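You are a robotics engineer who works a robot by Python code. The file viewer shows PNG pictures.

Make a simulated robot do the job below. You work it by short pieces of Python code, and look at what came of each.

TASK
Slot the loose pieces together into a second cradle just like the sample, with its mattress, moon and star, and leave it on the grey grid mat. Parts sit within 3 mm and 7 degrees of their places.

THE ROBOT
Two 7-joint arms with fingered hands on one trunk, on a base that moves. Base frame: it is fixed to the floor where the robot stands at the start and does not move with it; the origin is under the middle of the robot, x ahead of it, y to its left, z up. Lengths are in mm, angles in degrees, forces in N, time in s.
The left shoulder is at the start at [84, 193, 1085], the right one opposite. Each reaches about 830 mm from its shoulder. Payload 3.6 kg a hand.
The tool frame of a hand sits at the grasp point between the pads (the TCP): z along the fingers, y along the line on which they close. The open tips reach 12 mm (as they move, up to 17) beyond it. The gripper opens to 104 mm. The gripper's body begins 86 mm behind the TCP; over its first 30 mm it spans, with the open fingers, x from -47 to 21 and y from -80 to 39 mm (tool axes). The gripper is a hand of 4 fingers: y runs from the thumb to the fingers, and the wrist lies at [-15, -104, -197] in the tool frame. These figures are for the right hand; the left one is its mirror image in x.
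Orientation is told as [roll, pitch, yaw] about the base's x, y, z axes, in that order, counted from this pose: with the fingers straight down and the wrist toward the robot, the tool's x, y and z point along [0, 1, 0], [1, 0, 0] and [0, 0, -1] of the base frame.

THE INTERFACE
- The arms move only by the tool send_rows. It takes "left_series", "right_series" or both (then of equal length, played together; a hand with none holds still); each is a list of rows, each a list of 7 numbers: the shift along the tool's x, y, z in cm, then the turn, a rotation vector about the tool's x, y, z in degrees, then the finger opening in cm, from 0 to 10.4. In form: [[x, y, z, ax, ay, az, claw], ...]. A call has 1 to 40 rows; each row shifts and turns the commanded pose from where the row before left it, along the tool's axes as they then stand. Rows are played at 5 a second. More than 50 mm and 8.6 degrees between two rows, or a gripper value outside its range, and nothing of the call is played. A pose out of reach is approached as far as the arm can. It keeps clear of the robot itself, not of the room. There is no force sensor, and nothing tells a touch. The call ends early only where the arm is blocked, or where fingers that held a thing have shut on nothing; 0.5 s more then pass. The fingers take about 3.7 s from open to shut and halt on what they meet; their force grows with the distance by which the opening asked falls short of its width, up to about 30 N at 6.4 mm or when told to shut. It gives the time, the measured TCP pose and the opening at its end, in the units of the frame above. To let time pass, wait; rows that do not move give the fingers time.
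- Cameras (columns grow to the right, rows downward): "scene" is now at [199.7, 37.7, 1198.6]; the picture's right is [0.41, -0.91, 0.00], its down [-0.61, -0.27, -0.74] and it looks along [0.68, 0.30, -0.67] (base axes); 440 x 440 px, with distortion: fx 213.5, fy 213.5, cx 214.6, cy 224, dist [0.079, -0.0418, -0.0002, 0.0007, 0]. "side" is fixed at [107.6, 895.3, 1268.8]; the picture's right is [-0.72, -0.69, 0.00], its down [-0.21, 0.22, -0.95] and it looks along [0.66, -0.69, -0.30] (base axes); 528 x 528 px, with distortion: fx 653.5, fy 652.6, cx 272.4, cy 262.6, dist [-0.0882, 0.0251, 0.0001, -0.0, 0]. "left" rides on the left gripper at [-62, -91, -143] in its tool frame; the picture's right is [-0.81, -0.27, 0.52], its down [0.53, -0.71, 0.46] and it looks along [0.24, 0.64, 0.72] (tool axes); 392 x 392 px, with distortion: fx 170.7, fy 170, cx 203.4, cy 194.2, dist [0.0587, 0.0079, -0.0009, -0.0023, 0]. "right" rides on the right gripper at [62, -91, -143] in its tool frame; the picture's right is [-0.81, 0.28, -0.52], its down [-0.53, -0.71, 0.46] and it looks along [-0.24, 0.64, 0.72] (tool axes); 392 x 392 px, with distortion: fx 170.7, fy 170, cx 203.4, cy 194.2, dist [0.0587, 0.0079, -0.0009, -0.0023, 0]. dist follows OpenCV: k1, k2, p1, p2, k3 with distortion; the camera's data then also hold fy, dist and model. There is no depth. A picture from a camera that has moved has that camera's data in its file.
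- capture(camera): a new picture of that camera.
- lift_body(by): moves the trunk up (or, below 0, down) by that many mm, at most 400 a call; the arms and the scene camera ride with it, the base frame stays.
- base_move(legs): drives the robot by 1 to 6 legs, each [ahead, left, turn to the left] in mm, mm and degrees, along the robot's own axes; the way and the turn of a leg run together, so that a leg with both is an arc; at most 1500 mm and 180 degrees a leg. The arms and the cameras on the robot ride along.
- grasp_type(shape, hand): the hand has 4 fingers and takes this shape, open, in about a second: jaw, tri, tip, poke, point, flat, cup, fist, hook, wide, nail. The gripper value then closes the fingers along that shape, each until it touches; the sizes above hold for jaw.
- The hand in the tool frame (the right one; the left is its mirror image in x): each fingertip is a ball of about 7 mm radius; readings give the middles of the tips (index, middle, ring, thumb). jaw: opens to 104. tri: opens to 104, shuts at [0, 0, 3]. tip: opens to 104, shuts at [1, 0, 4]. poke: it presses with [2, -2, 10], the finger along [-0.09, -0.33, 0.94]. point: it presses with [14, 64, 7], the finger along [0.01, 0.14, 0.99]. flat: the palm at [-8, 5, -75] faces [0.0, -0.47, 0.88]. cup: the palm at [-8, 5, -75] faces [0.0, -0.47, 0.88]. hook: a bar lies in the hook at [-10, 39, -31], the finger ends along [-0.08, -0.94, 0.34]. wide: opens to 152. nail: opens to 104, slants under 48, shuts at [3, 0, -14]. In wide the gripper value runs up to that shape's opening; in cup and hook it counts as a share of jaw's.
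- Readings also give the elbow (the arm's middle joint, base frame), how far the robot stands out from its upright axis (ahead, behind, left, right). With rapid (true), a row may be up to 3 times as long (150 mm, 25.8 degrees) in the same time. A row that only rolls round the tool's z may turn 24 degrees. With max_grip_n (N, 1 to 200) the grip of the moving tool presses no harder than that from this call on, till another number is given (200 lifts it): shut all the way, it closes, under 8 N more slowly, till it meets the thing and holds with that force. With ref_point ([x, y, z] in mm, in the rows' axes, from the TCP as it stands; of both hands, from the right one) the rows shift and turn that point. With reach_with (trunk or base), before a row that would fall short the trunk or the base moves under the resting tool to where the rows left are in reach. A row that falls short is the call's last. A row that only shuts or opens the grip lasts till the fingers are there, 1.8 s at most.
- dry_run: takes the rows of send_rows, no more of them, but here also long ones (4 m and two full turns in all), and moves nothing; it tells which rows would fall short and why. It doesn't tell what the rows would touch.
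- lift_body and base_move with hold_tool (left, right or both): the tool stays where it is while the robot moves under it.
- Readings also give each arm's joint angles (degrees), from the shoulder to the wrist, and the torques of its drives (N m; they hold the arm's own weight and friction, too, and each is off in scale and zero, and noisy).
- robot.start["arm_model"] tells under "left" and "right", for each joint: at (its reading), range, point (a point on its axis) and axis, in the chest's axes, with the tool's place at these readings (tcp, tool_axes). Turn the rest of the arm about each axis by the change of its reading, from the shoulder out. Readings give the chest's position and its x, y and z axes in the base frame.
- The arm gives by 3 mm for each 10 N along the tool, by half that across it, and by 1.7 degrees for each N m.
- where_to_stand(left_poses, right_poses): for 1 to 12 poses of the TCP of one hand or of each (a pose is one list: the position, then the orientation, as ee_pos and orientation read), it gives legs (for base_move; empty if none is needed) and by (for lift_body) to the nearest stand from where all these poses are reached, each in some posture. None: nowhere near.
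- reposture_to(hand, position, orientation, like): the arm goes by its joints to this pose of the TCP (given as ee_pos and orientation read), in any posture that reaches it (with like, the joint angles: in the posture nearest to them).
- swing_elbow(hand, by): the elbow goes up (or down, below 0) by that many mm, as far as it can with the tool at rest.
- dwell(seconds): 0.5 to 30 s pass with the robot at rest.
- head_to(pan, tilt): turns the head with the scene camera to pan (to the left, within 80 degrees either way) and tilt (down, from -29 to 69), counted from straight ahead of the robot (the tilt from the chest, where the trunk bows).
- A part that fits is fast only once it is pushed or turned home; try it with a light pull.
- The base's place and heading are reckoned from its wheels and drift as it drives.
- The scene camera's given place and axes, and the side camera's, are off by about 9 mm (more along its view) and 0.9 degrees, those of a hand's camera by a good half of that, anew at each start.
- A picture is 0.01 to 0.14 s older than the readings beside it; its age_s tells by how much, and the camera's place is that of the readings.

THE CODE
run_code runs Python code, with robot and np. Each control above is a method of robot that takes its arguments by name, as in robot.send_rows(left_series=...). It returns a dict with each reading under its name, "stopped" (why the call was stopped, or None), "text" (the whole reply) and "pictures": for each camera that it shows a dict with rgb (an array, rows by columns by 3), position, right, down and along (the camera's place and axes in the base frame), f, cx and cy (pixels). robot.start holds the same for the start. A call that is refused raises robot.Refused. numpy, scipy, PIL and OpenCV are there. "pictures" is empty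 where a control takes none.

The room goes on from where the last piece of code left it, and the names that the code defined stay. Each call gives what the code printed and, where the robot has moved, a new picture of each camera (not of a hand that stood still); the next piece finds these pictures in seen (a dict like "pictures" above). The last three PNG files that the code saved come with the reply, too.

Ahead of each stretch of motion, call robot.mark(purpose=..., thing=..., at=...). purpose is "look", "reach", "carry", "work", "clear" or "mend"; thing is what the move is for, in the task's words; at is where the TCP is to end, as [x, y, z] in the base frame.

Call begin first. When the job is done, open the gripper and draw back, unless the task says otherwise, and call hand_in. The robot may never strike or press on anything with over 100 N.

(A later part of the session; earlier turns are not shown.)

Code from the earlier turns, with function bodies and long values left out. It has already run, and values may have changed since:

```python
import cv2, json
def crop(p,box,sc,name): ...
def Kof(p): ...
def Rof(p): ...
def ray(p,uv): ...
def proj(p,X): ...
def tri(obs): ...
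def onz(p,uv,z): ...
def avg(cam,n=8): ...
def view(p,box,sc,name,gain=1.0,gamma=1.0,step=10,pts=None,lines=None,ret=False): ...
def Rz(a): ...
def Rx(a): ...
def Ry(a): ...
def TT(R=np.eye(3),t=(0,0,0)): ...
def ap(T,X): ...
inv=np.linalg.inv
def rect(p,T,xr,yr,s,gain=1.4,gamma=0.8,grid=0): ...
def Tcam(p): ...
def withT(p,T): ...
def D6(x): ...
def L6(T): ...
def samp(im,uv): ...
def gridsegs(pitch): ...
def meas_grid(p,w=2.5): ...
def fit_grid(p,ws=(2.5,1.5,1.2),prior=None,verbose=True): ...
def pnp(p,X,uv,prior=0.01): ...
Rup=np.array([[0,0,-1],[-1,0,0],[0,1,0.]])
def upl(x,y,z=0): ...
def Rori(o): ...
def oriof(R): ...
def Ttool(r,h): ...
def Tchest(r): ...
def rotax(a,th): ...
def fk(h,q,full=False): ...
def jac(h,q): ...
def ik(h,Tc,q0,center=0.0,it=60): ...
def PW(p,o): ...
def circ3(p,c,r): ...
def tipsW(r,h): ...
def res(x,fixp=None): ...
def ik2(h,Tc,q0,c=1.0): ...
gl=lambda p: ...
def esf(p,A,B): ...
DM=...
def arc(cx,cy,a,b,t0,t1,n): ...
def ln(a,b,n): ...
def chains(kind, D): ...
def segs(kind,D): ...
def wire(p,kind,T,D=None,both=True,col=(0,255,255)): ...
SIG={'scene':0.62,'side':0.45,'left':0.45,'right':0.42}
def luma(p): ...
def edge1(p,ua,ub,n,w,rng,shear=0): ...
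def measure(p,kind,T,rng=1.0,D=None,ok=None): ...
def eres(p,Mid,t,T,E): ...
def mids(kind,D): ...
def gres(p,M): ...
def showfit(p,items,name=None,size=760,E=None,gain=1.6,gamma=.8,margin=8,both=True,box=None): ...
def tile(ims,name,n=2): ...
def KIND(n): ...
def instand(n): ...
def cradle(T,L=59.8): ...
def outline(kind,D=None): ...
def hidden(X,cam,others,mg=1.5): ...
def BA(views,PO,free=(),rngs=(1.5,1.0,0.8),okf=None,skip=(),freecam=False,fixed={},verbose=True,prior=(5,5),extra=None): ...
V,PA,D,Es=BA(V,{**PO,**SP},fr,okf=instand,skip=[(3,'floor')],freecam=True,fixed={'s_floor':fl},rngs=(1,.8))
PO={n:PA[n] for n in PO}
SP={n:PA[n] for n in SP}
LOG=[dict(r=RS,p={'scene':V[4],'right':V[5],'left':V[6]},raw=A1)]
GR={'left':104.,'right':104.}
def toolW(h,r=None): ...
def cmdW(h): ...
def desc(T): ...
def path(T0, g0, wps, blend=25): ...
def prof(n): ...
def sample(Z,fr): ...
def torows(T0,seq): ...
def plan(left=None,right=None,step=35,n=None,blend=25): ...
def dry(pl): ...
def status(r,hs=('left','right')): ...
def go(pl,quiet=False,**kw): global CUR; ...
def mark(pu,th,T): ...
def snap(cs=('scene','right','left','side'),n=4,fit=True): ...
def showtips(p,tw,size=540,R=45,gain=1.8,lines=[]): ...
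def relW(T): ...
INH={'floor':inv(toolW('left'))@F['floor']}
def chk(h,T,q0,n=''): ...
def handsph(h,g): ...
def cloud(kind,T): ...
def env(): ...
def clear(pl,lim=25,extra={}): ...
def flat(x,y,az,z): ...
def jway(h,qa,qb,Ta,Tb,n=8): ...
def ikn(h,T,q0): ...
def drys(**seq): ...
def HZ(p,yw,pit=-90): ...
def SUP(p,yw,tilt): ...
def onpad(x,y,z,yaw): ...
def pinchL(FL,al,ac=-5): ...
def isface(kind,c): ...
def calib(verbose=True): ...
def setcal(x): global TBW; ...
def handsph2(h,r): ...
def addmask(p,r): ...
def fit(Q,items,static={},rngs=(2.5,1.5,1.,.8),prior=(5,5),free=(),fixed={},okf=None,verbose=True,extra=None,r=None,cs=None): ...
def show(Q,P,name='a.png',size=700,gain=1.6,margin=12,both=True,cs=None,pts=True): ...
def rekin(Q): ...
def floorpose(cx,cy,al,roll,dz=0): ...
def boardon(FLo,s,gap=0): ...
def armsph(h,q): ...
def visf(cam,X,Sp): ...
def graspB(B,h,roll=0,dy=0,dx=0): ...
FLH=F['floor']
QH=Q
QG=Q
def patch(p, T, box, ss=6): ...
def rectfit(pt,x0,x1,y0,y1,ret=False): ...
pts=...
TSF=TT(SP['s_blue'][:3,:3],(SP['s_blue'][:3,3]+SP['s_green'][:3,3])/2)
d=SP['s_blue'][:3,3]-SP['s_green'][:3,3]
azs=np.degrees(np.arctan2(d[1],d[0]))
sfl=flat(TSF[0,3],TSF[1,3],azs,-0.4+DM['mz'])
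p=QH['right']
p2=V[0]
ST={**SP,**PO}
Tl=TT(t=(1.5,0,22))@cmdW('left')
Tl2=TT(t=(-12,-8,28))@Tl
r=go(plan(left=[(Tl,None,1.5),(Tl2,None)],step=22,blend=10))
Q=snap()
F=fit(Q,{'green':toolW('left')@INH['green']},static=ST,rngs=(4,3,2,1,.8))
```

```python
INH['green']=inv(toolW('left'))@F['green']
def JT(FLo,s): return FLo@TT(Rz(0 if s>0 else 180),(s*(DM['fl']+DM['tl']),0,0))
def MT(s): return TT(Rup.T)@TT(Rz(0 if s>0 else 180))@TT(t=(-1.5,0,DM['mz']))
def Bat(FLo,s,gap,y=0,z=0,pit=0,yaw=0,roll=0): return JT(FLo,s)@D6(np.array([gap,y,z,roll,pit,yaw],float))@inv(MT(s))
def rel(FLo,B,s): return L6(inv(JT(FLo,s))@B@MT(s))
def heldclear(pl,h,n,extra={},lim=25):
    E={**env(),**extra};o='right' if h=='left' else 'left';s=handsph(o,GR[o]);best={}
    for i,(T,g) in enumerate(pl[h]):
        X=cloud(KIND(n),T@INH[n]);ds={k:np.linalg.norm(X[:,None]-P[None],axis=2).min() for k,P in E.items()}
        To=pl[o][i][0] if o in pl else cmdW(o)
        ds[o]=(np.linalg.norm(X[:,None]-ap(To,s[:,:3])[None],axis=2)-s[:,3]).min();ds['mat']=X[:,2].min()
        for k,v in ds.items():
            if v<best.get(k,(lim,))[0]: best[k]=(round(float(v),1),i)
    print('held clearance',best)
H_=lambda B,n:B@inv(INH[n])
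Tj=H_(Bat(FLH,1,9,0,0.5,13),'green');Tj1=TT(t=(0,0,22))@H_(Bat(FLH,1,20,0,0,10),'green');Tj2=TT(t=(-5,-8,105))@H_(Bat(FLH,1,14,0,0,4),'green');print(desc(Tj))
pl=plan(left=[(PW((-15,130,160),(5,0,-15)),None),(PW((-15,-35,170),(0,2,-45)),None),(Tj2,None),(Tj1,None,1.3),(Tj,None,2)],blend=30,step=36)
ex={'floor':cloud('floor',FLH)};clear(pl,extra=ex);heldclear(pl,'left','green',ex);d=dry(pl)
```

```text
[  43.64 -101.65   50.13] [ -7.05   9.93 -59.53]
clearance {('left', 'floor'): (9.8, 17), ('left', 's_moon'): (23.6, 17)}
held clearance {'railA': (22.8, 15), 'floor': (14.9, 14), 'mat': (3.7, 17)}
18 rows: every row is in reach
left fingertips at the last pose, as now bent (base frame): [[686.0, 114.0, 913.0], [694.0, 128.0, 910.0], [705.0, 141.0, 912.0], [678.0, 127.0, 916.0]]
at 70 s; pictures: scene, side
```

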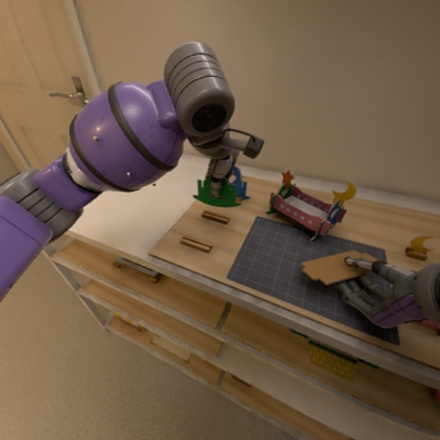

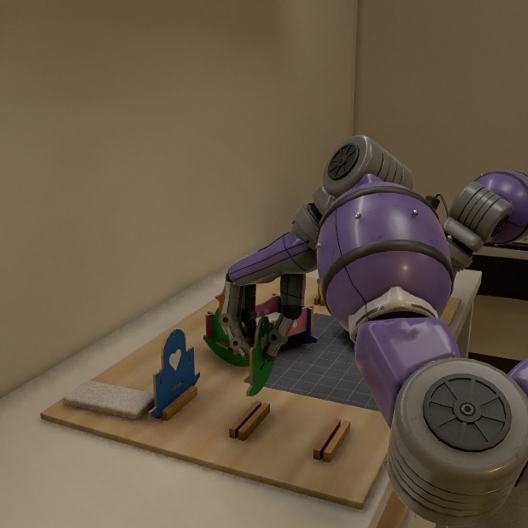

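```python
mark('carry','green end board',Tj)
r=go(pl)
Q=snap();F=fit(Q,{'green':toolW('left')@INH['green'],'floor':FLH},static=ST,rngs=(3,2,1,.8));show(Q,F,size=800)
print('rel',rel(F['floor'],F['green'],1));status(r,['right'])
```

```text
t 74.4 stopped None chest [177.0, 71.0, 1094.5] {"left joints allow a turn about the tool's z of": [40.0, -90.0]} None
  left [  42.13 -102.19   49.61] [ -7.1  10.2 -59.6] err [-1.49 -0.21  0.75  0.28 -0.04  0.04] grip 0.6 
    q [114.0, 1.7, -64.4, 64.7, 76.4, -81.4, 1.3] tq [19.44, -2.46, 6.49, 3.08, -0.03, 0.49, 0.09] 
    tips [[-5.5, 5.9, 3.0], [10.1, 4.2, 3.9], [27.2, 3.1, 0.2], [-1.0, -8.1, 1.9]]
scene 87 med 0.101 corr [ 0.1  -0.33 -0.42 -0.03 -0.04  0.03]
right 59 med 0.039 corr [ 0.05 -0.15 -0.28  0.1  -0.2  -0.06]
left 14 med 0.026 corr [ 0.38  0.05 -0.25  0.1   0.06 -0.05]
green [  26.07 -101.14    7.11] chg [-2.34 -0.92  1.78 -0.06  0.62 -0.3 ] sd [0.15 0.1  0.09 0.08 0.09 0.14] {'scene': (15, 0.9), 'right': (50, 0.7), 'left': (24, 0.5), 'side': (14, 0.5)}
floor [-15.46 -45.66  35.26] chg [ 0.03 -0.71  0.21  0.68  0.6   0.52] sd [0.05 0.08 0.08 0.09 0.08 0.06] {'scene': (29, 0.7), 'right': (24, 0.7), 'left': (24, 0.5), 'side': (20, 0.4)}
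rel [ 6.39  0.96 -0.36 -0.25 12.74  0.01]
t 74.4 stopped None chest [177.0, 71.0, 1094.5] {"left joints allow a turn about the tool's z of": [40.0, -90.0]} None
  right [-11.25 -59.42  36.51] [  20.5   69.4 -119. ] err [-0.93  0.54  1.67  0.01  0.04  0.14] grip 0.6 
    q [109.7, 54.0, -78.6, 132.7, -121.2, 72.2, 36.6] tq [13.21, 1.67, 7.87, 0.56, -0.56, -0.39, 0.02] 
    tips [[5.0, 6.9, 3.9], [-10.2, 4.7, 3.6], [-28.4, 2.4, 1.3], [0.5, -8.0, 3.6]]
at 74 s; pictures: scene, left, side, a.png
```

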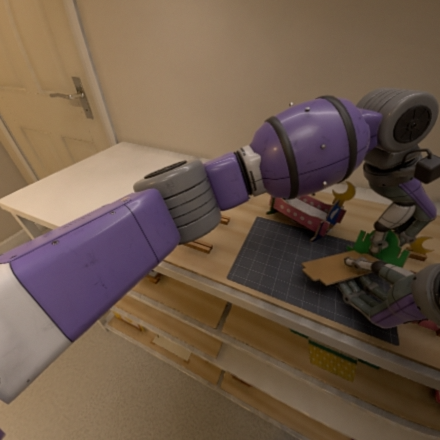

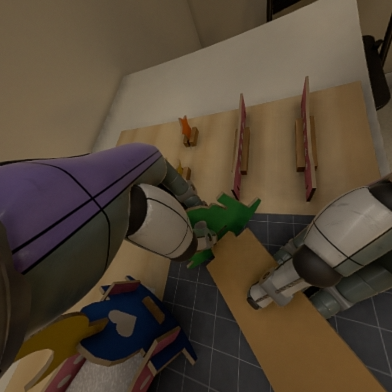

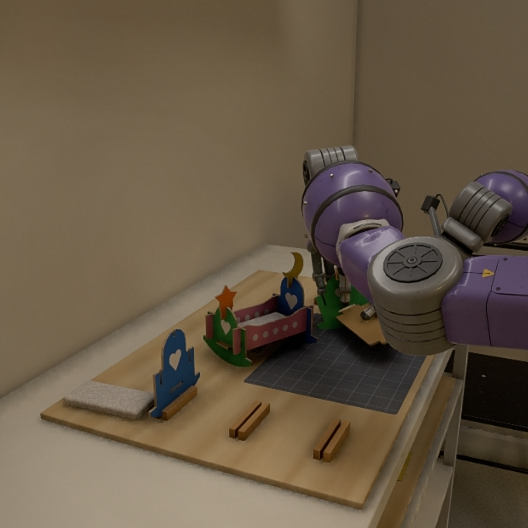

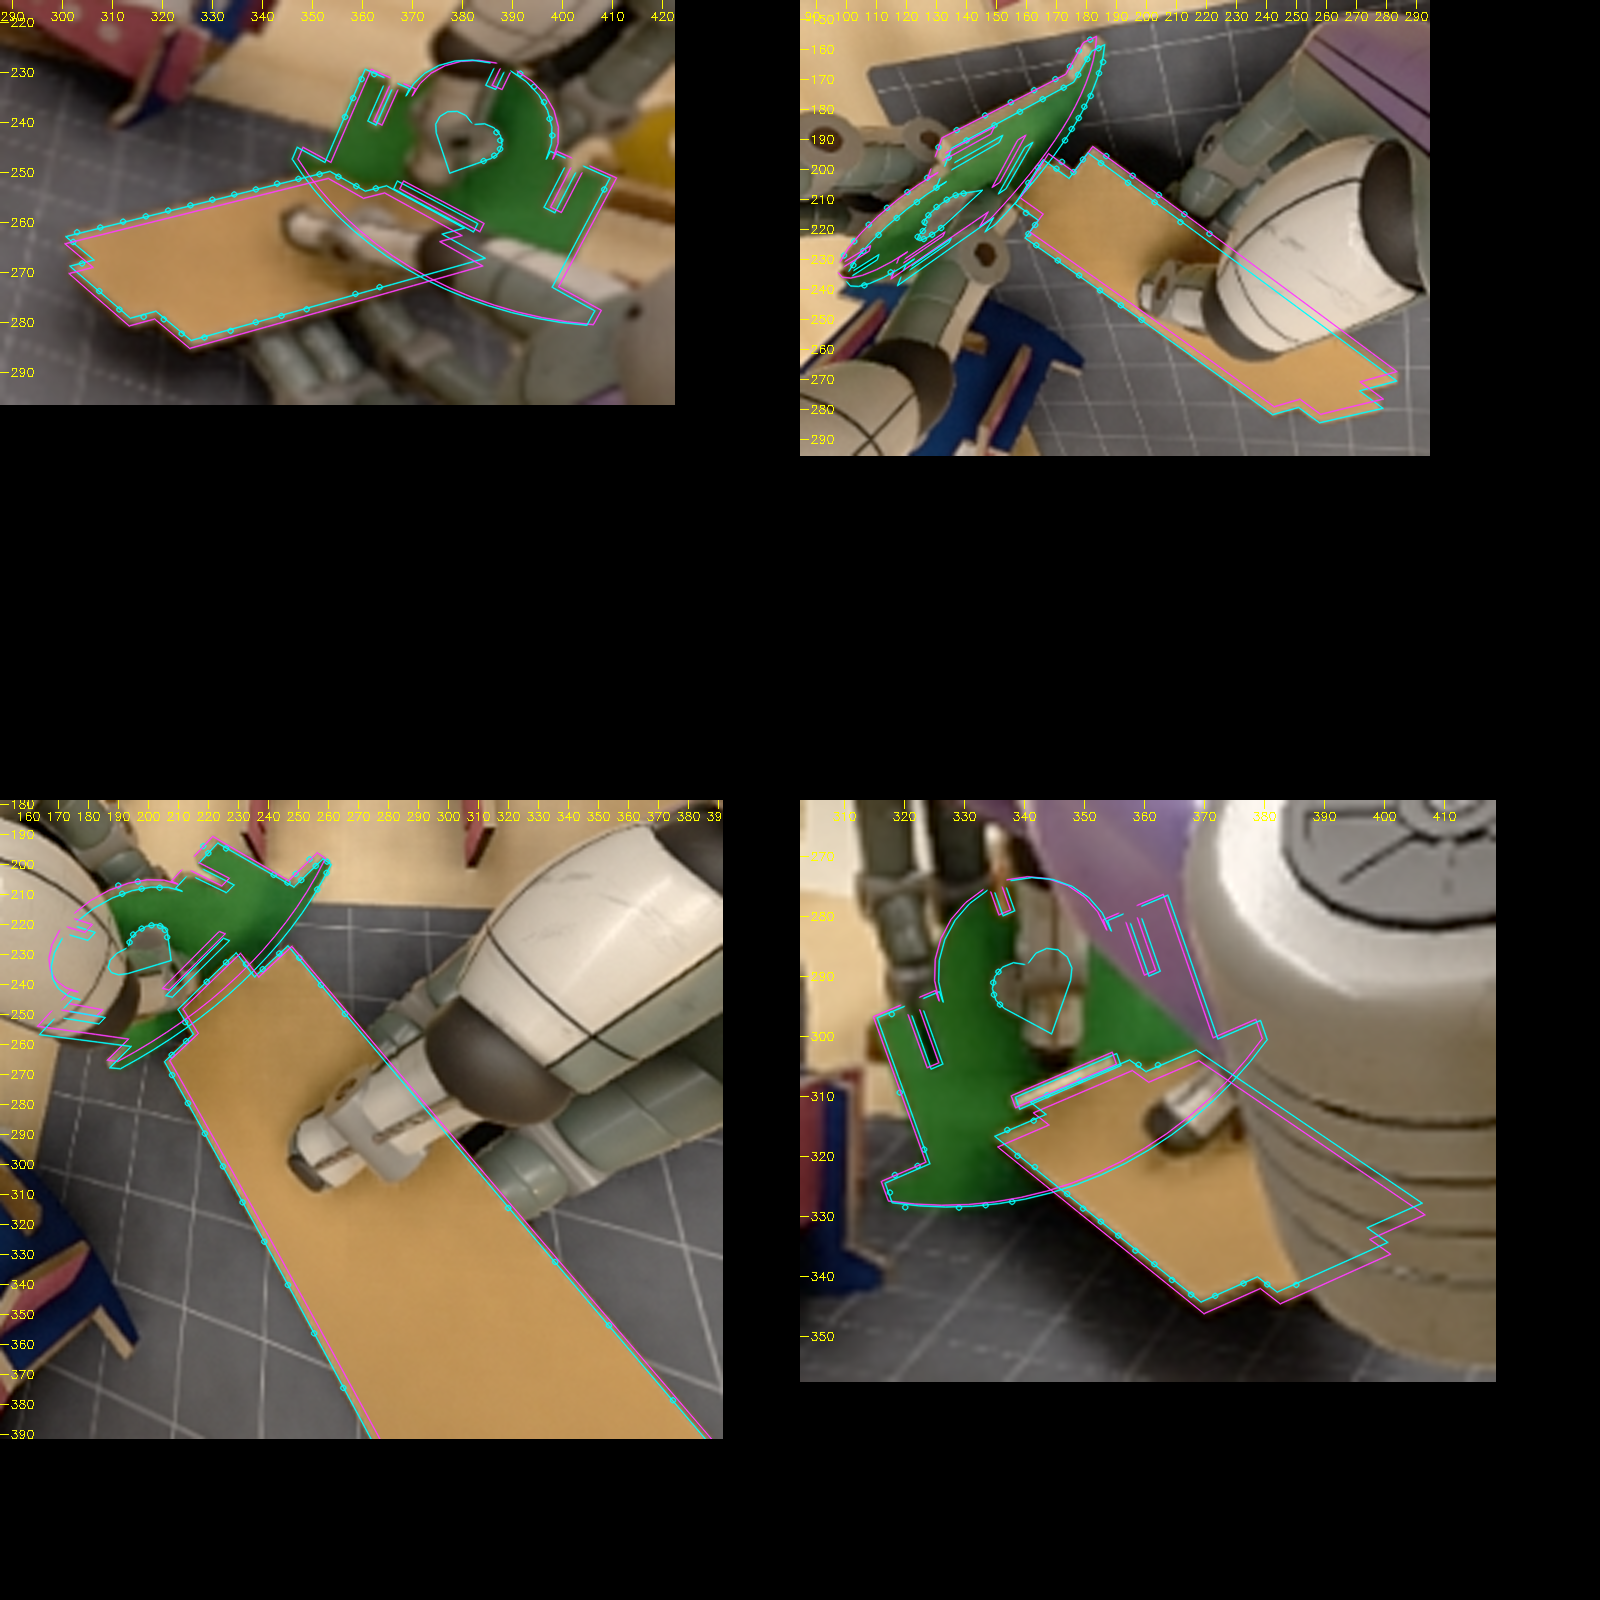

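```python
def tow(h,Bdes,Bmeas): return Bdes@inv(Bmeas)@cmdW(h)
def look(n,s,rngs=(2.5,1.5,1,.8),sh=True,more={},box=None):
    global Q,F
    Q=snap();g={k:v for k,v in F.items()};g[n]=toolW('left')@INH[n]
    F=fit(Q,g,static=ST,rngs=rngs);INH[n]=inv(toolW('left'))@F[n]
    print('rel',rel(F['floor'],F[n],s),'lowest',cloud(n,F[n])[:,2].min().round(1))
    if sh: zoom(Q,F,JT(F['floor'],s)[:3,3])
def zoom(Q,F,X,R=32,name='a.png',size=420,gain=1.9):
    a=[];b=[]
    for k,p in Q.items():
        c=proj(p,X)[0];rad=R*p['f']/np.linalg.norm(X-p['position'])*(1+((c-p['cx'])**2).sum()/p['f']**2*.6)
        if c.min()<0 or c.max()>p['rgb'].shape[0]: continue
        box=(c[0]-rad,c[1]-rad,c[0]+rad,c[1]+rad);s=max(2,int(size/(2*rad)+.5))
        for L,ln_ in((a,None),(b,sum([wire(p,KIND(n),T,both=False) for n,T in F.items()],[]))):
            im=view(p,box,s,'',gain,.75,lines=ln_,ret=True)[:size,:size];o=np.zeros((size,size,3),np.uint8);o[:im.shape[0],:im.shape[1]]=im;L.append(o)
    tile(a+b,name,len(a))
INH['green']=inv(toolW('left'))@F['green']
T=tow('left',Bat(F['floor'],1,-0.8,0,-0.6,13),F['green'])
mark('work','green end board',T)
r=go(plan(left=[(T,None)],n=4))
look('green',1)
```

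```text
t 75.5 stopped None chest [176.9, 71.1, 1094.5] {"left joints allow a turn about the tool's z of": [40.0, -100.0]} None
  left [ 36.67 -98.14  48.51] [ -7.1  10.2 -59.6] err [-1.46  0.49  2.02 -0.02 -0.24 -0.  ] grip 0.5 
    q [113.4, 3.2, -64.3, 68.0, 76.3, -81.9, 2.9] tq [19.88, -1.47, 6.73, 3.49, 0.08, 0.31, 0.18] 
    tips [[-5.5, 5.9, 3.0], [10.1, 4.2, 3.9], [27.2, 3.1, 0.2], [-1.0, -8.1, 1.9]]
scene 86 med 0.098 corr [ 0.14 -0.17 -0.41 -0.01 -0.03  0.03]
right 60 med 0.047 corr [-0.11 -0.17 -0.45  0.12 -0.19 -0.05]
left 17 med 0.01 corr [ 1.41 -0.26  0.06 -0.08  0.1  -0.05]
green [ 20.29 -97.58   7.39] chg [ 0.95  1.16  0.16  1.53 -0.42 -0.23] sd [0.16 0.12 0.1  0.08 0.08 0.15] {'scene': (15, 1.0), 'right': (49, 0.7), 'left': (25, 0.4), 'side': (13, 0.7)}
floor [-15.36 -45.49  35.38] chg [-0.05  0.14  0.17 -0.07 -0.66 -0.54] sd [0.08 0.08 0.09 0.09 0.11 0.09] {'scene': (29, 0.7), 'right': (19, 0.8), 'left': (18, 0.5), 'side': (17, 0.4)}
rel [-0.8  -0.44 -1.66 -0.05 11.87  0.12] lowest 2.8
at 76 s; pictures: scene, left, side, a.png
```

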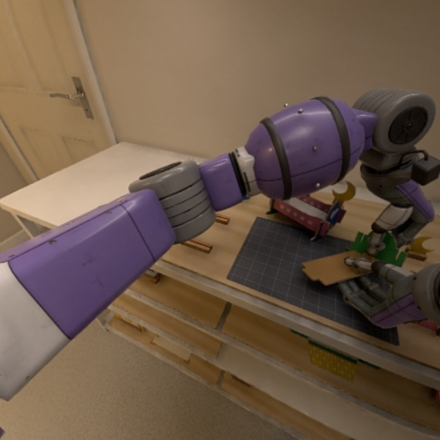

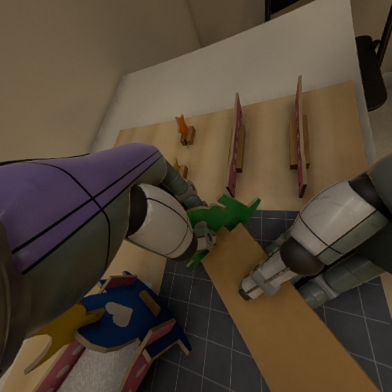

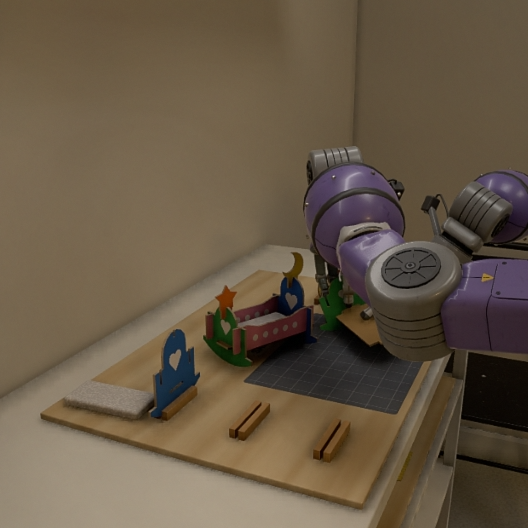

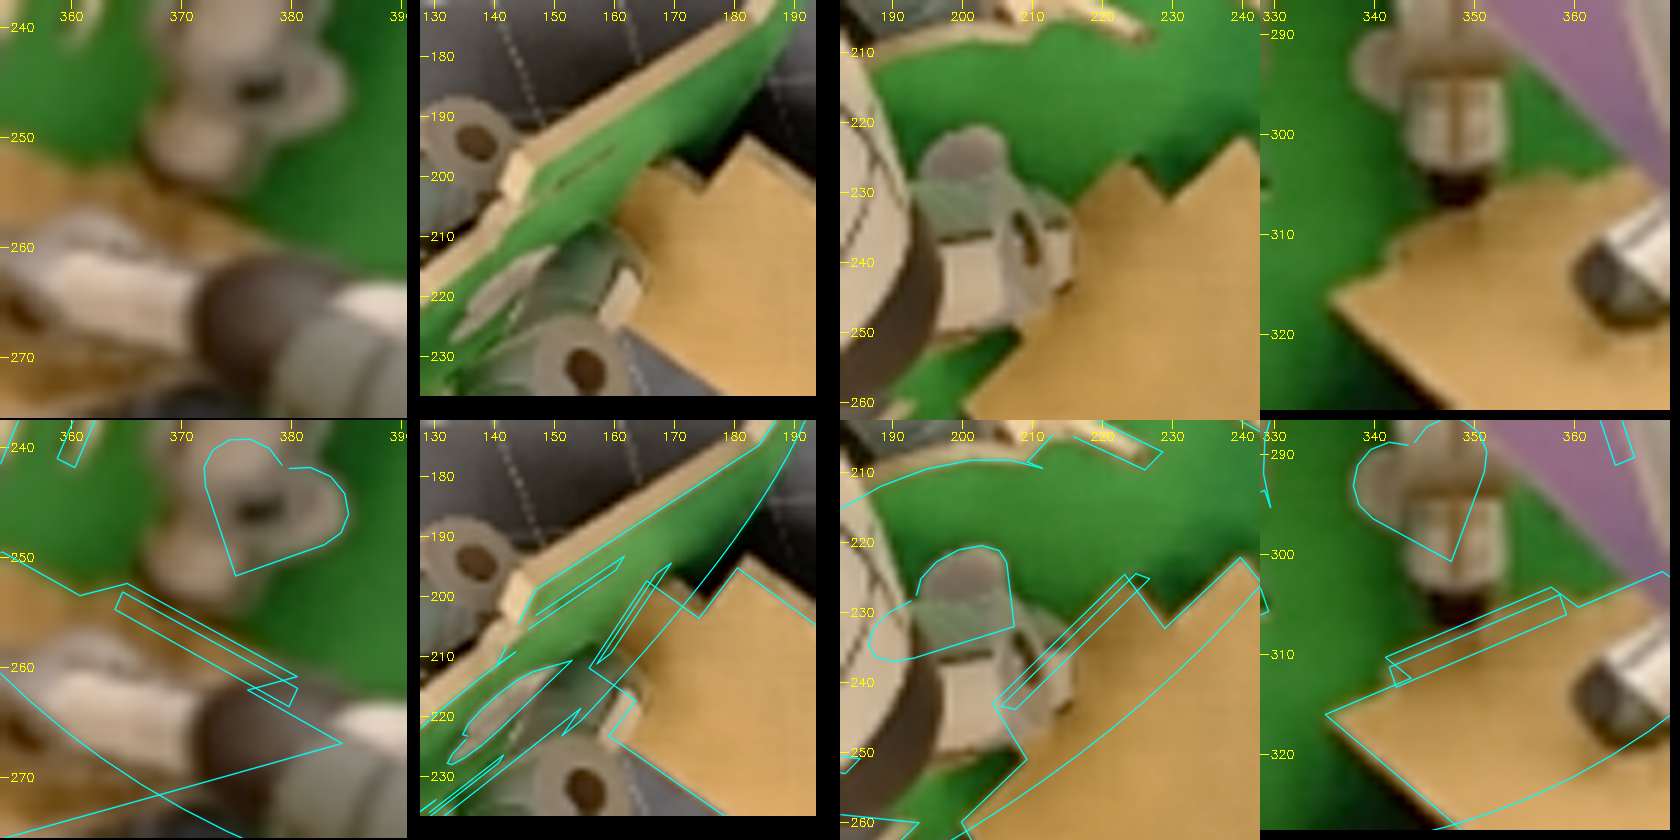

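```python
T=tow('left',Bat(F['floor'],1,-1.6,-0.1,1.0,11.9),F['green'])
r=go(plan(left=[(T,None)],n=4))
look('green',1)
```

```text
t 76.6 stopped None chest [176.9, 71.1, 1094.5] {"left joints allow a turn about the tool's z of": [40.0, -100.0]} None
  left [ 36.35 -96.33  51.01] [ -7.1  10.2 -60.1] err [-1.69 -0.28  2.15  0.03 -0.22  0.36] grip 0.8 
    q [113.6, 3.3, -64.1, 67.9, 76.6, -82.2, 2.3] tq [20.11, -1.89, 6.96, 3.24, 0.01, 0.53, 0.12] 
    tips [[-5.4, 7.2, 4.2], [10.1, 4.2, 3.9], [27.2, 3.1, 0.2], [-1.0, -8.1, 1.9]]
scene 86 med 0.103 corr [ 0.24 -0.2  -0.39 -0.01 -0.04  0.04]
right 59 med 0.034 corr [-0.03 -0.2  -0.25  0.08 -0.19 -0.05]
left 18 med 0.039 corr [ 1.11 -0.56 -0.26  0.03 -0.01 -0.07]
green [ 19.85 -95.56   9.6 ] chg [-0.03 -0.32  0.06 -0.93  0.61  0.16] sd [0.16 0.1  0.09 0.08 0.07 0.15] {'scene': (19, 0.6), 'right': (50, 0.8), 'left': (25, 0.5), 'side': (14, 0.9)}
floor [-15.09 -45.36  35.28] chg [ 0.08  0.31 -0.01  0.17 -0.12 -0.63] sd [0.08 0.09 0.09 0.09 0.11 0.08] {'scene': (29, 0.7), 'right': (18, 0.7), 'left': (20, 0.3), 'side': (17, 0.4)}
rel [-2.22  0.35  0.51 -0.32 13.06  0.88] lowest 4.9
at 77 s; pictures: scene, side, a.png
```

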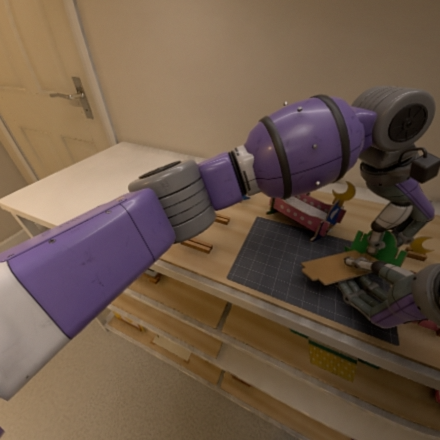

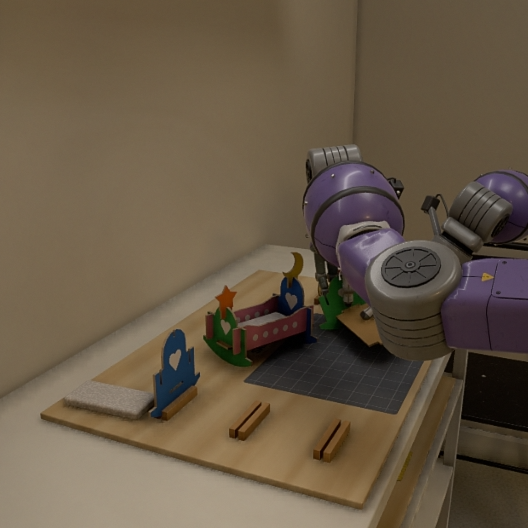

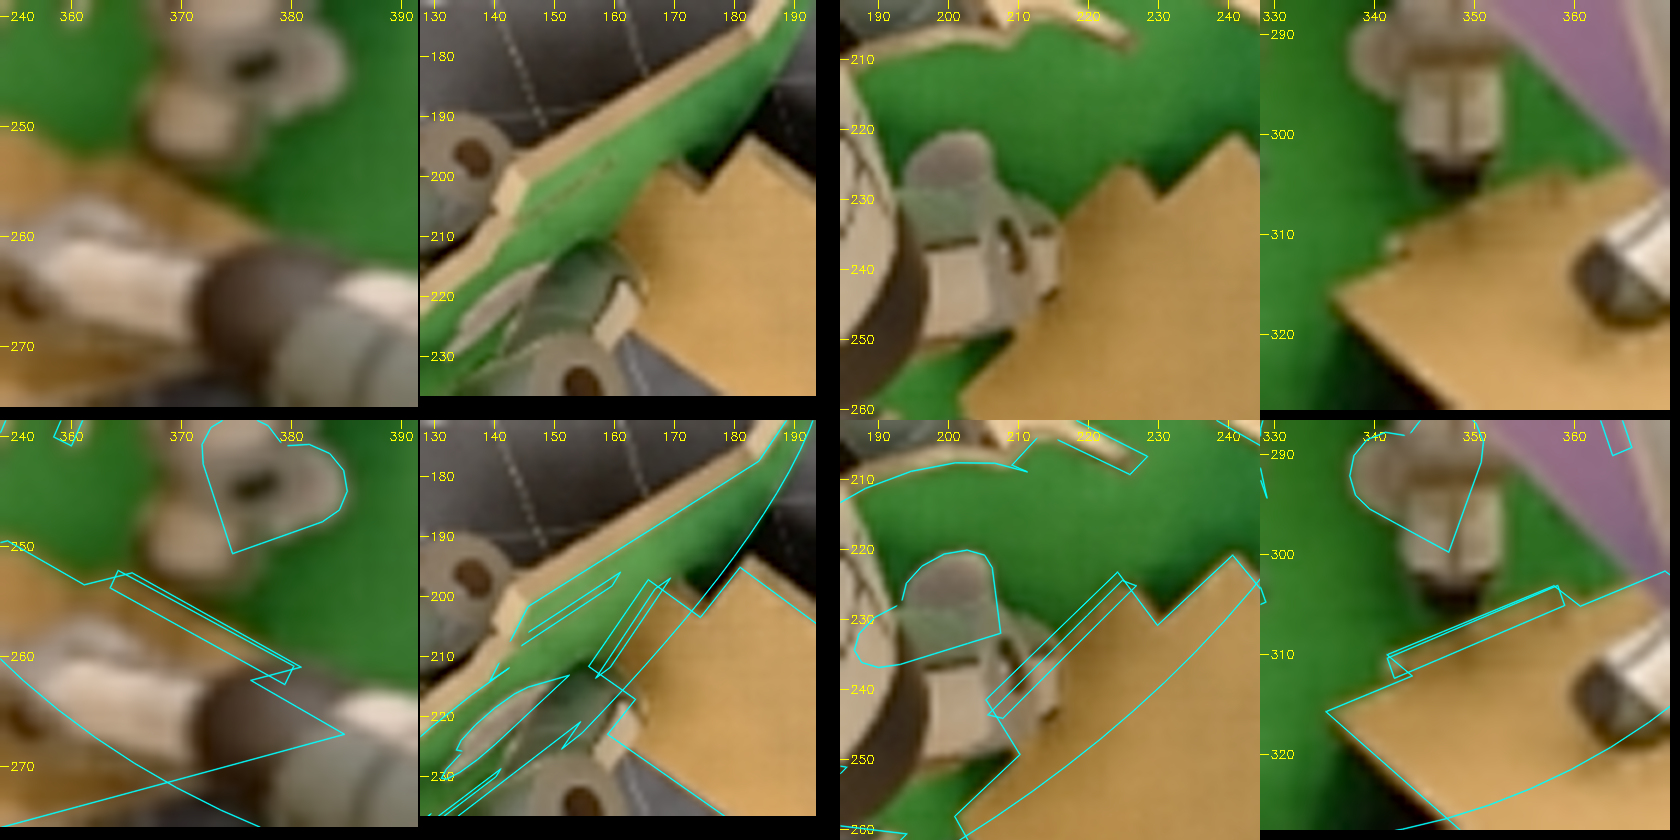

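```python
T1=tow('left',Bat(F['floor'],1,-3.6,0.1,0.3,4),F['green']);T2=tow('left',Bat(F['floor'],1,-5.5,0.1,0.2,1.0),F['green']);T3=tow('left',Bat(F['floor'],1,-9.0,0.1,0.2,1.0),F['green'])
mark('work','green end board',T3)
r=go(plan(left=[(T1,None,.25),(T2,None,.3),(T3,None)],n=8,blend=2))
look('green',1)
```

```text
t 78.5 stopped None chest [176.9, 71.1, 1094.5] {"left joints allow a turn about the tool's z of": [70.0, -120.0]} None
  left [ 29.35 -86.74  51.31] [ -4.6  -1.1 -57.2] err [-0.53 -1.84  2.62  0.28 -0.17  0.22] grip 0.0 
    q [107.6, 12.6, -62.3, 86.2, 69.8, -73.7, 10.2] tq [18.63, -2.27, 7.79, 3.25, -0.05, 0.54, 0.07] 
    tips [[-6.5, 6.2, 4.4], [11.4, 3.8, 3.9], [27.2, 3.1, 0.2], [0.4, -7.7, 2.5]]
scene 85 med 0.115 corr [-0.08 -0.01 -0.23 -0.   -0.    0.02]
right 62 med 0.037 corr [-0.02 -0.16 -0.35  0.11 -0.19 -0.04]
green [ 19.95 -94.2    7.96] chg [ 0.03 -0.39 -1.78  0.01  0.54 -0.97] sd [0.19 0.2  0.19 0.14 0.19 0.17] {'scene': (17, 0.4), 'left': (28, 0.5), 'side': (8, 0.3)}
floor [-15.22 -45.35  35.34] chg [-0.09 -0.1   0.03  0.86  0.18  0.65] sd [0.15 0.12 0.13 0.1  0.14 0.11] {'scene': (25, 0.4), 'right': (10, 0.7), 'left': (18, 0.2), 'side': (8, 0.3)}
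rel [-8.55  0.51 -0.29  0.2   1.02  0.06] lowest 4.1
at 79 s; pictures: scene, left, side, a.png
```

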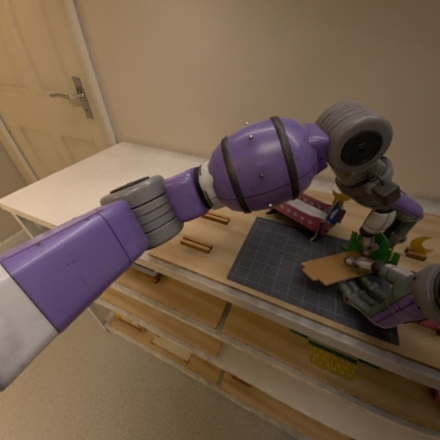

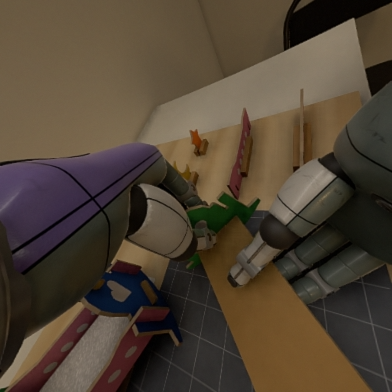

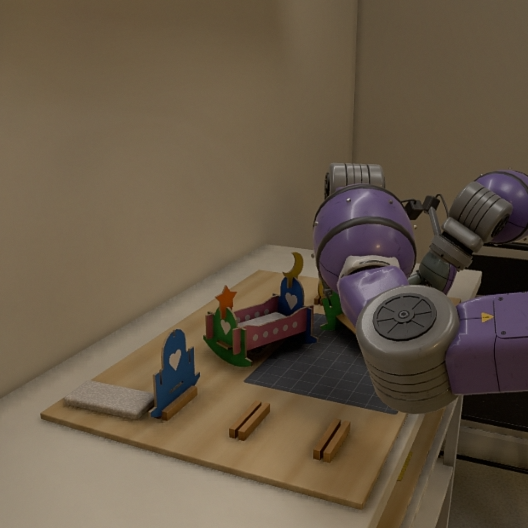

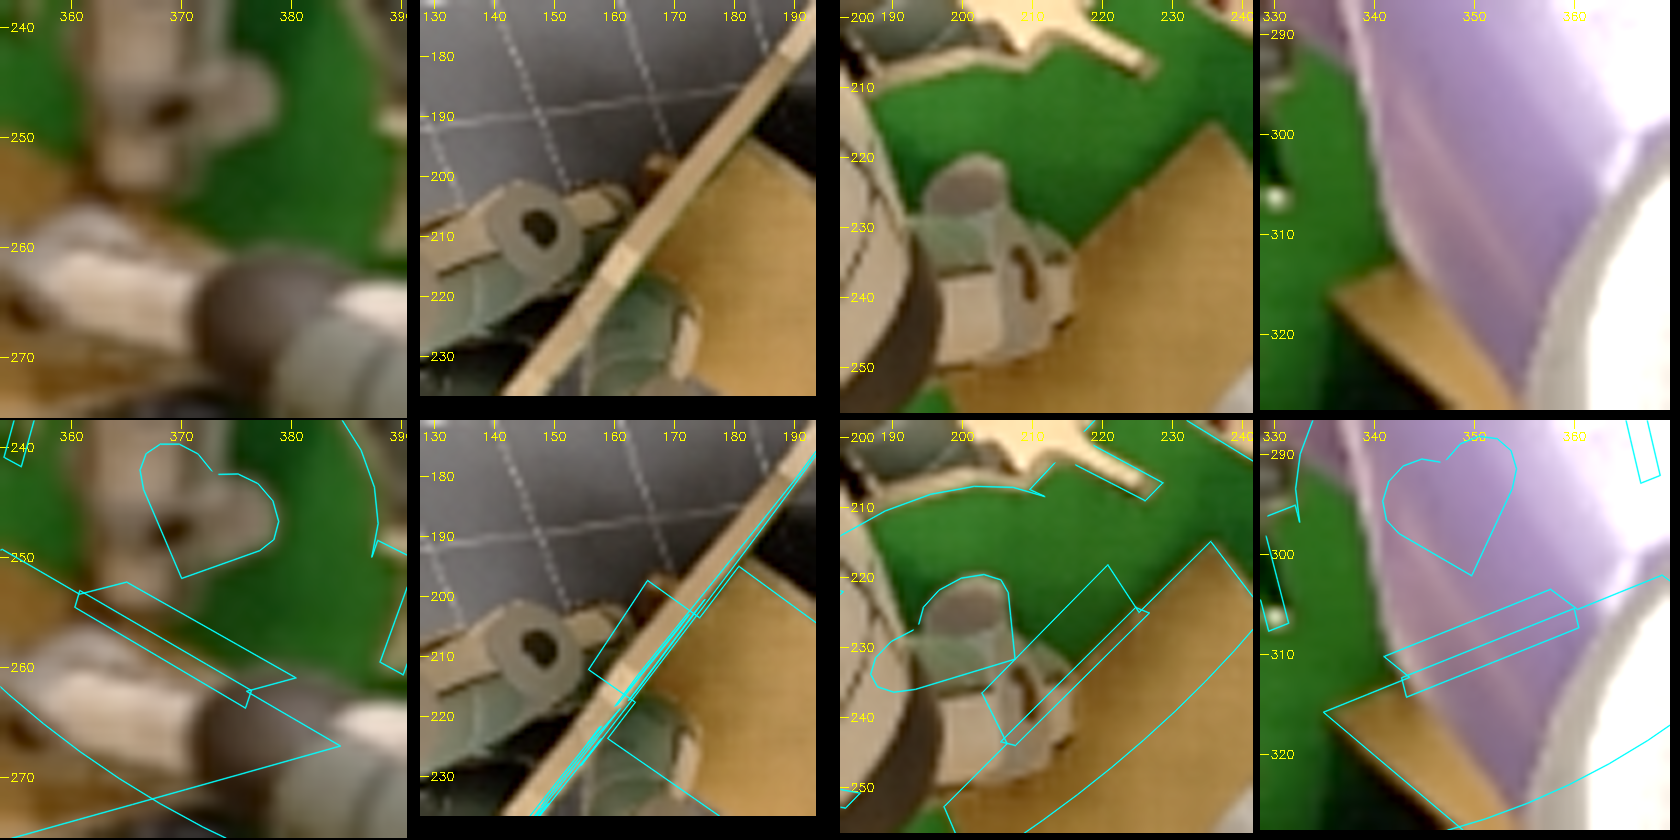

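```python
print('floor axis',F['floor'][:3,0],'blue lowest',cloud('blue',Bat(F['floor'],-1,-9.7))[:,2].min())
dz=TT(t=(0,0,-3.8))
Th=tow('left',Bat(F['floor'],1,-11.0,0.3,-0.1,0.8),F['green'])
pl=plan(left=[(Th,None),(dz@Th,None)],right=[(cmdW('right'),None,2500),(dz@cmdW('right'),None)],n=5,blend=1);clear(pl)
mark('work','green end board',dz@Th)
r=go(pl)
F['floor']=dz@F['floor'];look('green',1)
print('floor axis',F['floor'][:3,0],'blue lowest',cloud('blue',Bat(F['floor'],-1,-9.7))[:,2].min())
```

```text
floor axis [ 0.67 -0.74 -0.02] blue lowest 6.932590660742236
clearance {('right', 'railB'): (17.2, 4), ('right', 'table'): (5.6, 4), ('left', 'right'): (21.2, 4)}
t 79.7 stopped None chest [176.8, 71.0, 1094.5] {"left joints allow a turn about the tool's z of": [70.0, -130.0], "right joints allow a turn about the tool's z of": [240.0, -50.0]} None
  left [ 27.7  -87.22  49.11] [ -4.7  -1.6 -57.2] err [-1.78  0.17  1.45  0.04 -0.11  0.25] grip 0.0 
    q [106.9, 13.2, -62.2, 87.3, 69.3, -73.1, 10.5] tq [17.74, -1.26, 7.29, 3.7, -0.04, 0.39, 0.07] 
    tips [[-6.4, 6.8, 3.9], [11.4, 3.8, 3.9], [27.2, 3.1, 0.2], [0.4, -7.7, 2.5]]
  right [-12.69 -59.86  33.91] [  20.5   69.3 -118.7] err [-1.39 -0.2  -0.04 -0.04 -0.24  0.  ] grip 0.0 
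    q [109.1, 54.1, -78.8, 132.7, -121.9, 71.9, 36.6] tq [11.87, 2.06, 6.97, 0.25, -0.68, 0.0, 0.17] 
    tips [[5.6, 5.8, 4.1], [-11.2, 4.0, 4.3], [-27.5, 2.9, 1.1], [0.5, -8.0, 3.6]]
scene 84 med 0.101 corr [ 0.23  0.02 -0.35  0.01 -0.04  0.03]
right 61 med 0.038 corr [ 0.27  0.6  -0.6   0.13 -0.08 -0.03]
left 14 med 0.016 corr [ 0.42 -0.69 -0.51  0.    0.06 -0.06]
green [ 19.98 -94.59   5.5 ] chg [-1.47  0.13 -0.71  3.23  0.18 -0.37] sd [0.15 0.13 0.15 0.11 0.14 0.16] {'scene': (19, 0.5), 'right': (10, 1.7), 'left': (28, 0.7), 'side': (6, 0.9)}
floor [-15.49 -45.47  32.02] chg [-0.1  -0.4   0.39  0.23 -0.29 -0.16] sd [0.15 0.1  0.12 0.1  0.13 0.1 ] {'scene': (27, 0.5), 'right': (10, 0.6), 'left': (18, 0.3), 'side': (7, 0.2)}
rel [-9.88  0.38  0.14  0.17 -2.38  0.26] lowest 1.7
floor axis [ 0.67 -0.74 -0.02] blue lowest 3.3629691864198388
at 80 s; pictures: scene, right, left, side, a.png
```

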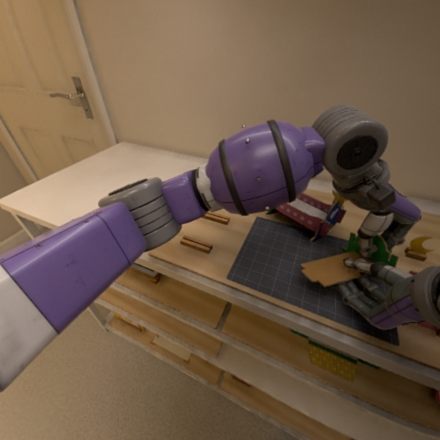

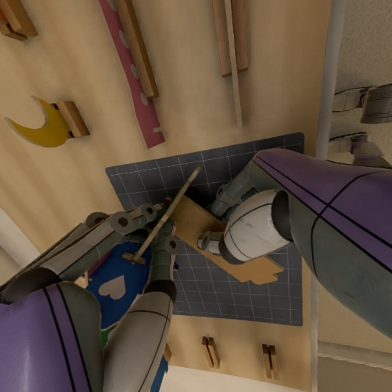

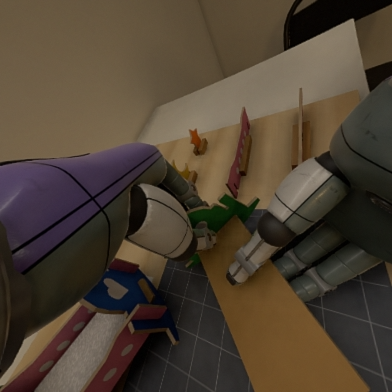

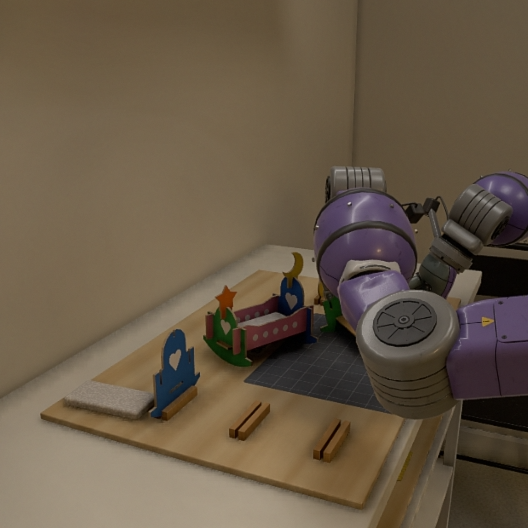

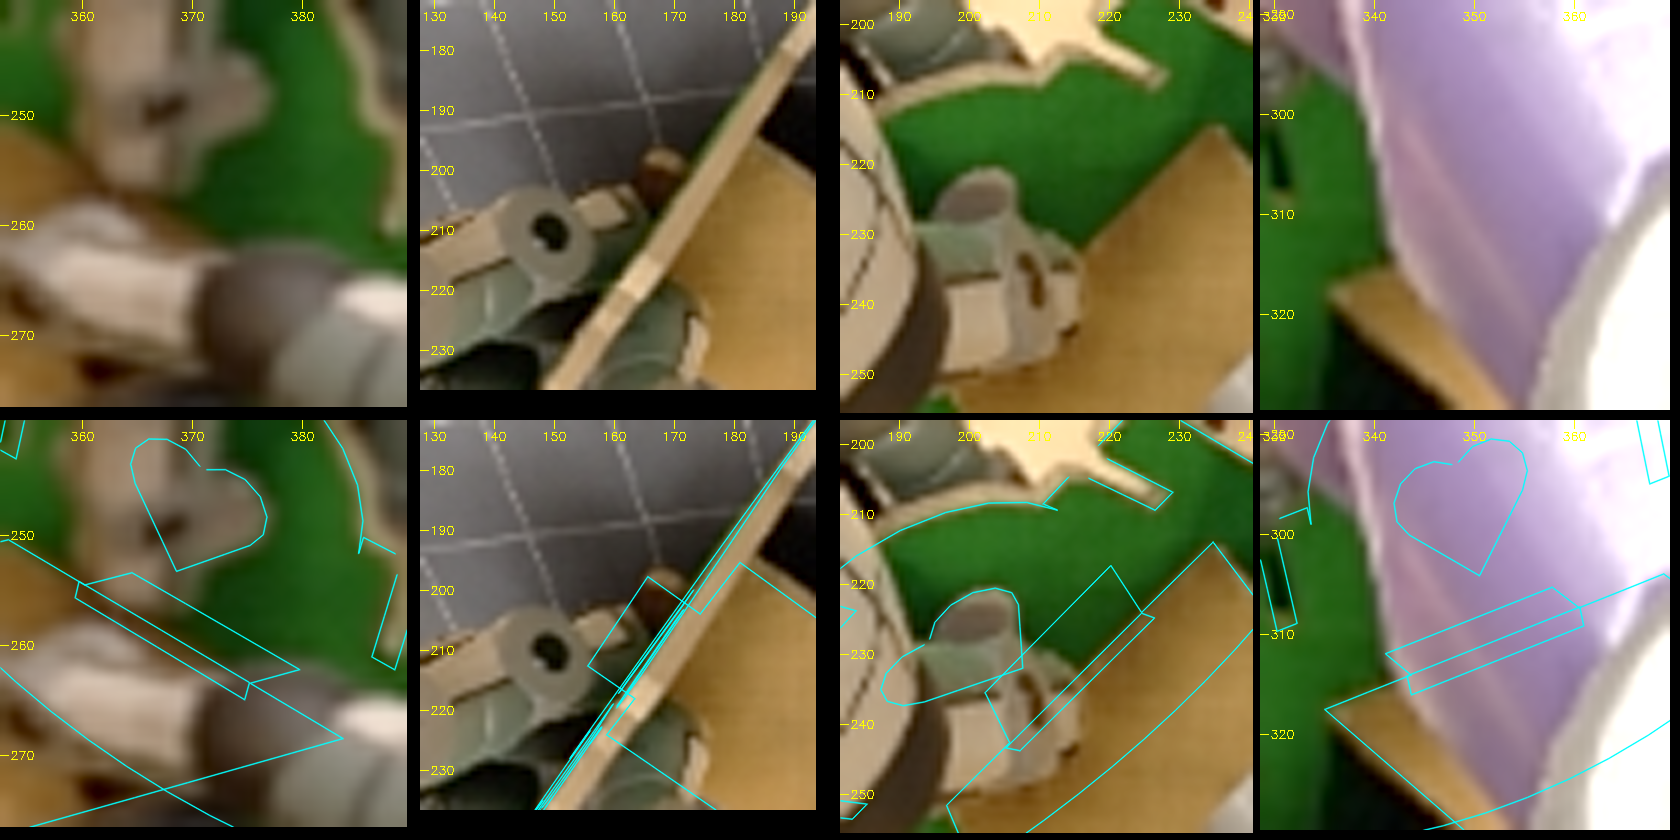

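```python
T0=TT(t=(0.5,-0.5,-1.0))@cmdW('left');Tu=TT(t=(4,6,45))@T0;Tu2=TT(t=(-12,12,85))@T0
pl=plan(left=[(Tu,34,1.3),(Tu2,36)],step=25);pl['left']=[(T0,22)]+[(T,g) for (T,_),g in zip(pl['left'],[26,30,34]+[36]*20)]
ex={k:cloud(k,T) for k,T in F.items()};clear(pl,extra=ex);d=dry(pl)
mark('clear','green end board',Tu2)
r=go(pl)
Q=snap();F=fit(Q,F,static=ST,rngs=(4,3,2,1,.8));show(Q,F,size=800)
print('rel',rel(F['floor'],F['green'],1),cloud('green',F['green'])[:,2].min());status(r,['right'])
print('floor axis',F['floor'][:3,0],'blue lowest',cloud('blue',Bat(F['floor'],-1,-9.7))[:,2].min())
```

```text
clearance {('left', 's_moon'): (24.8, 0), ('left', 'green'): (16.3, 3), ('left', 'floor'): (10.1, 0), ('left', 'right'): (15.1, 0)}
8 rows: every row is in reach
left fingertips at the last pose, as now bent (base frame): [[654.0, 129.0, 997.0], [662.0, 145.0, 996.0], [671.0, 159.0, 998.0], [646.0, 144.0, 997.0]]
t 81.7 stopped None chest [177.6, 70.9, 1094.6] {"left joints allow a turn about the tool's z of": [70.0, -130.0]} None
  left [ 16.46 -76.13 133.31] [ -4.6  -1.7 -57.1] err [-1.81  0.66  1.26 -0.07 -0.01  0.16] grip 34.7 
    q [115.6, 13.7, -58.3, 88.3, 76.0, -80.5, 13.3] tq [18.02, -1.41, 7.74, 2.71, -0.12, 0.61, 0.06] 
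    tips [[-6.7, 24.5, 3.6], [10.5, 24.6, 4.1], [26.7, 25.1, 0.6], [-0.7, -25.8, 2.7]]
scene 87 med 0.097 corr [ 0.3  -0.21 -0.52 -0.02 -0.04  0.03]
right 72 med 0.042 corr [ 0.56  0.63 -0.5   0.12 -0.14 -0.04]
left 25 med 0.041 corr [ 1.07  1.43 -0.82  0.2   0.08 -0.04]
green [ 20.19 -95.99   4.8 ] chg [ 0.59 -0.92 -1.15  1.73  0.33  1.4 ] sd [0.2  0.08 0.15 0.14 0.11 0.21] {'scene': (36, 0.4), 'right': (7, 0.5), 'left': (24, 0.5), 'side': (24, 0.5)}
floor [-15.55 -45.5   32.29] chg [-0.02 -0.14  0.24 -1.08  1.03  0.5 ] sd [0.05 0.09 0.11 0.1  0.11 0.07] {'scene': (26, 0.6), 'right': (16, 0.7), 'left': (32, 0.4), 'side': (8, 0.3)}
rel [-9.46  0.08 -0.   -0.18 -5.14  0.01] 0.28287381172050097
t 81.7 stopped None chest [177.6, 70.9, 1094.6] {"left joints allow a turn about the tool's z of": [70.0, -130.0]} None
  right [-12.78 -59.83  33.91] [  20.6   69.3 -118.9] err [-1.48 -0.19 -0.09 -0.07  0.04  0.07] grip 0.0 
    q [109.3, 54.0, -78.7, 132.7, -121.6, 72.1, 36.6] tq [12.39, 1.63, 6.69, 0.63, -0.21, -0.17, 0.0] 
    tips [[5.6, 5.8, 4.1], [-10.6, 4.0, 2.8], [-27.9, 1.2, 0.6], [0.5, -8.0, 3.6]]
floor axis [ 0.67 -0.74 -0.03] blue lowest 4.411550296018001
at 82 s; pictures: scene, left, side, a.png
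```

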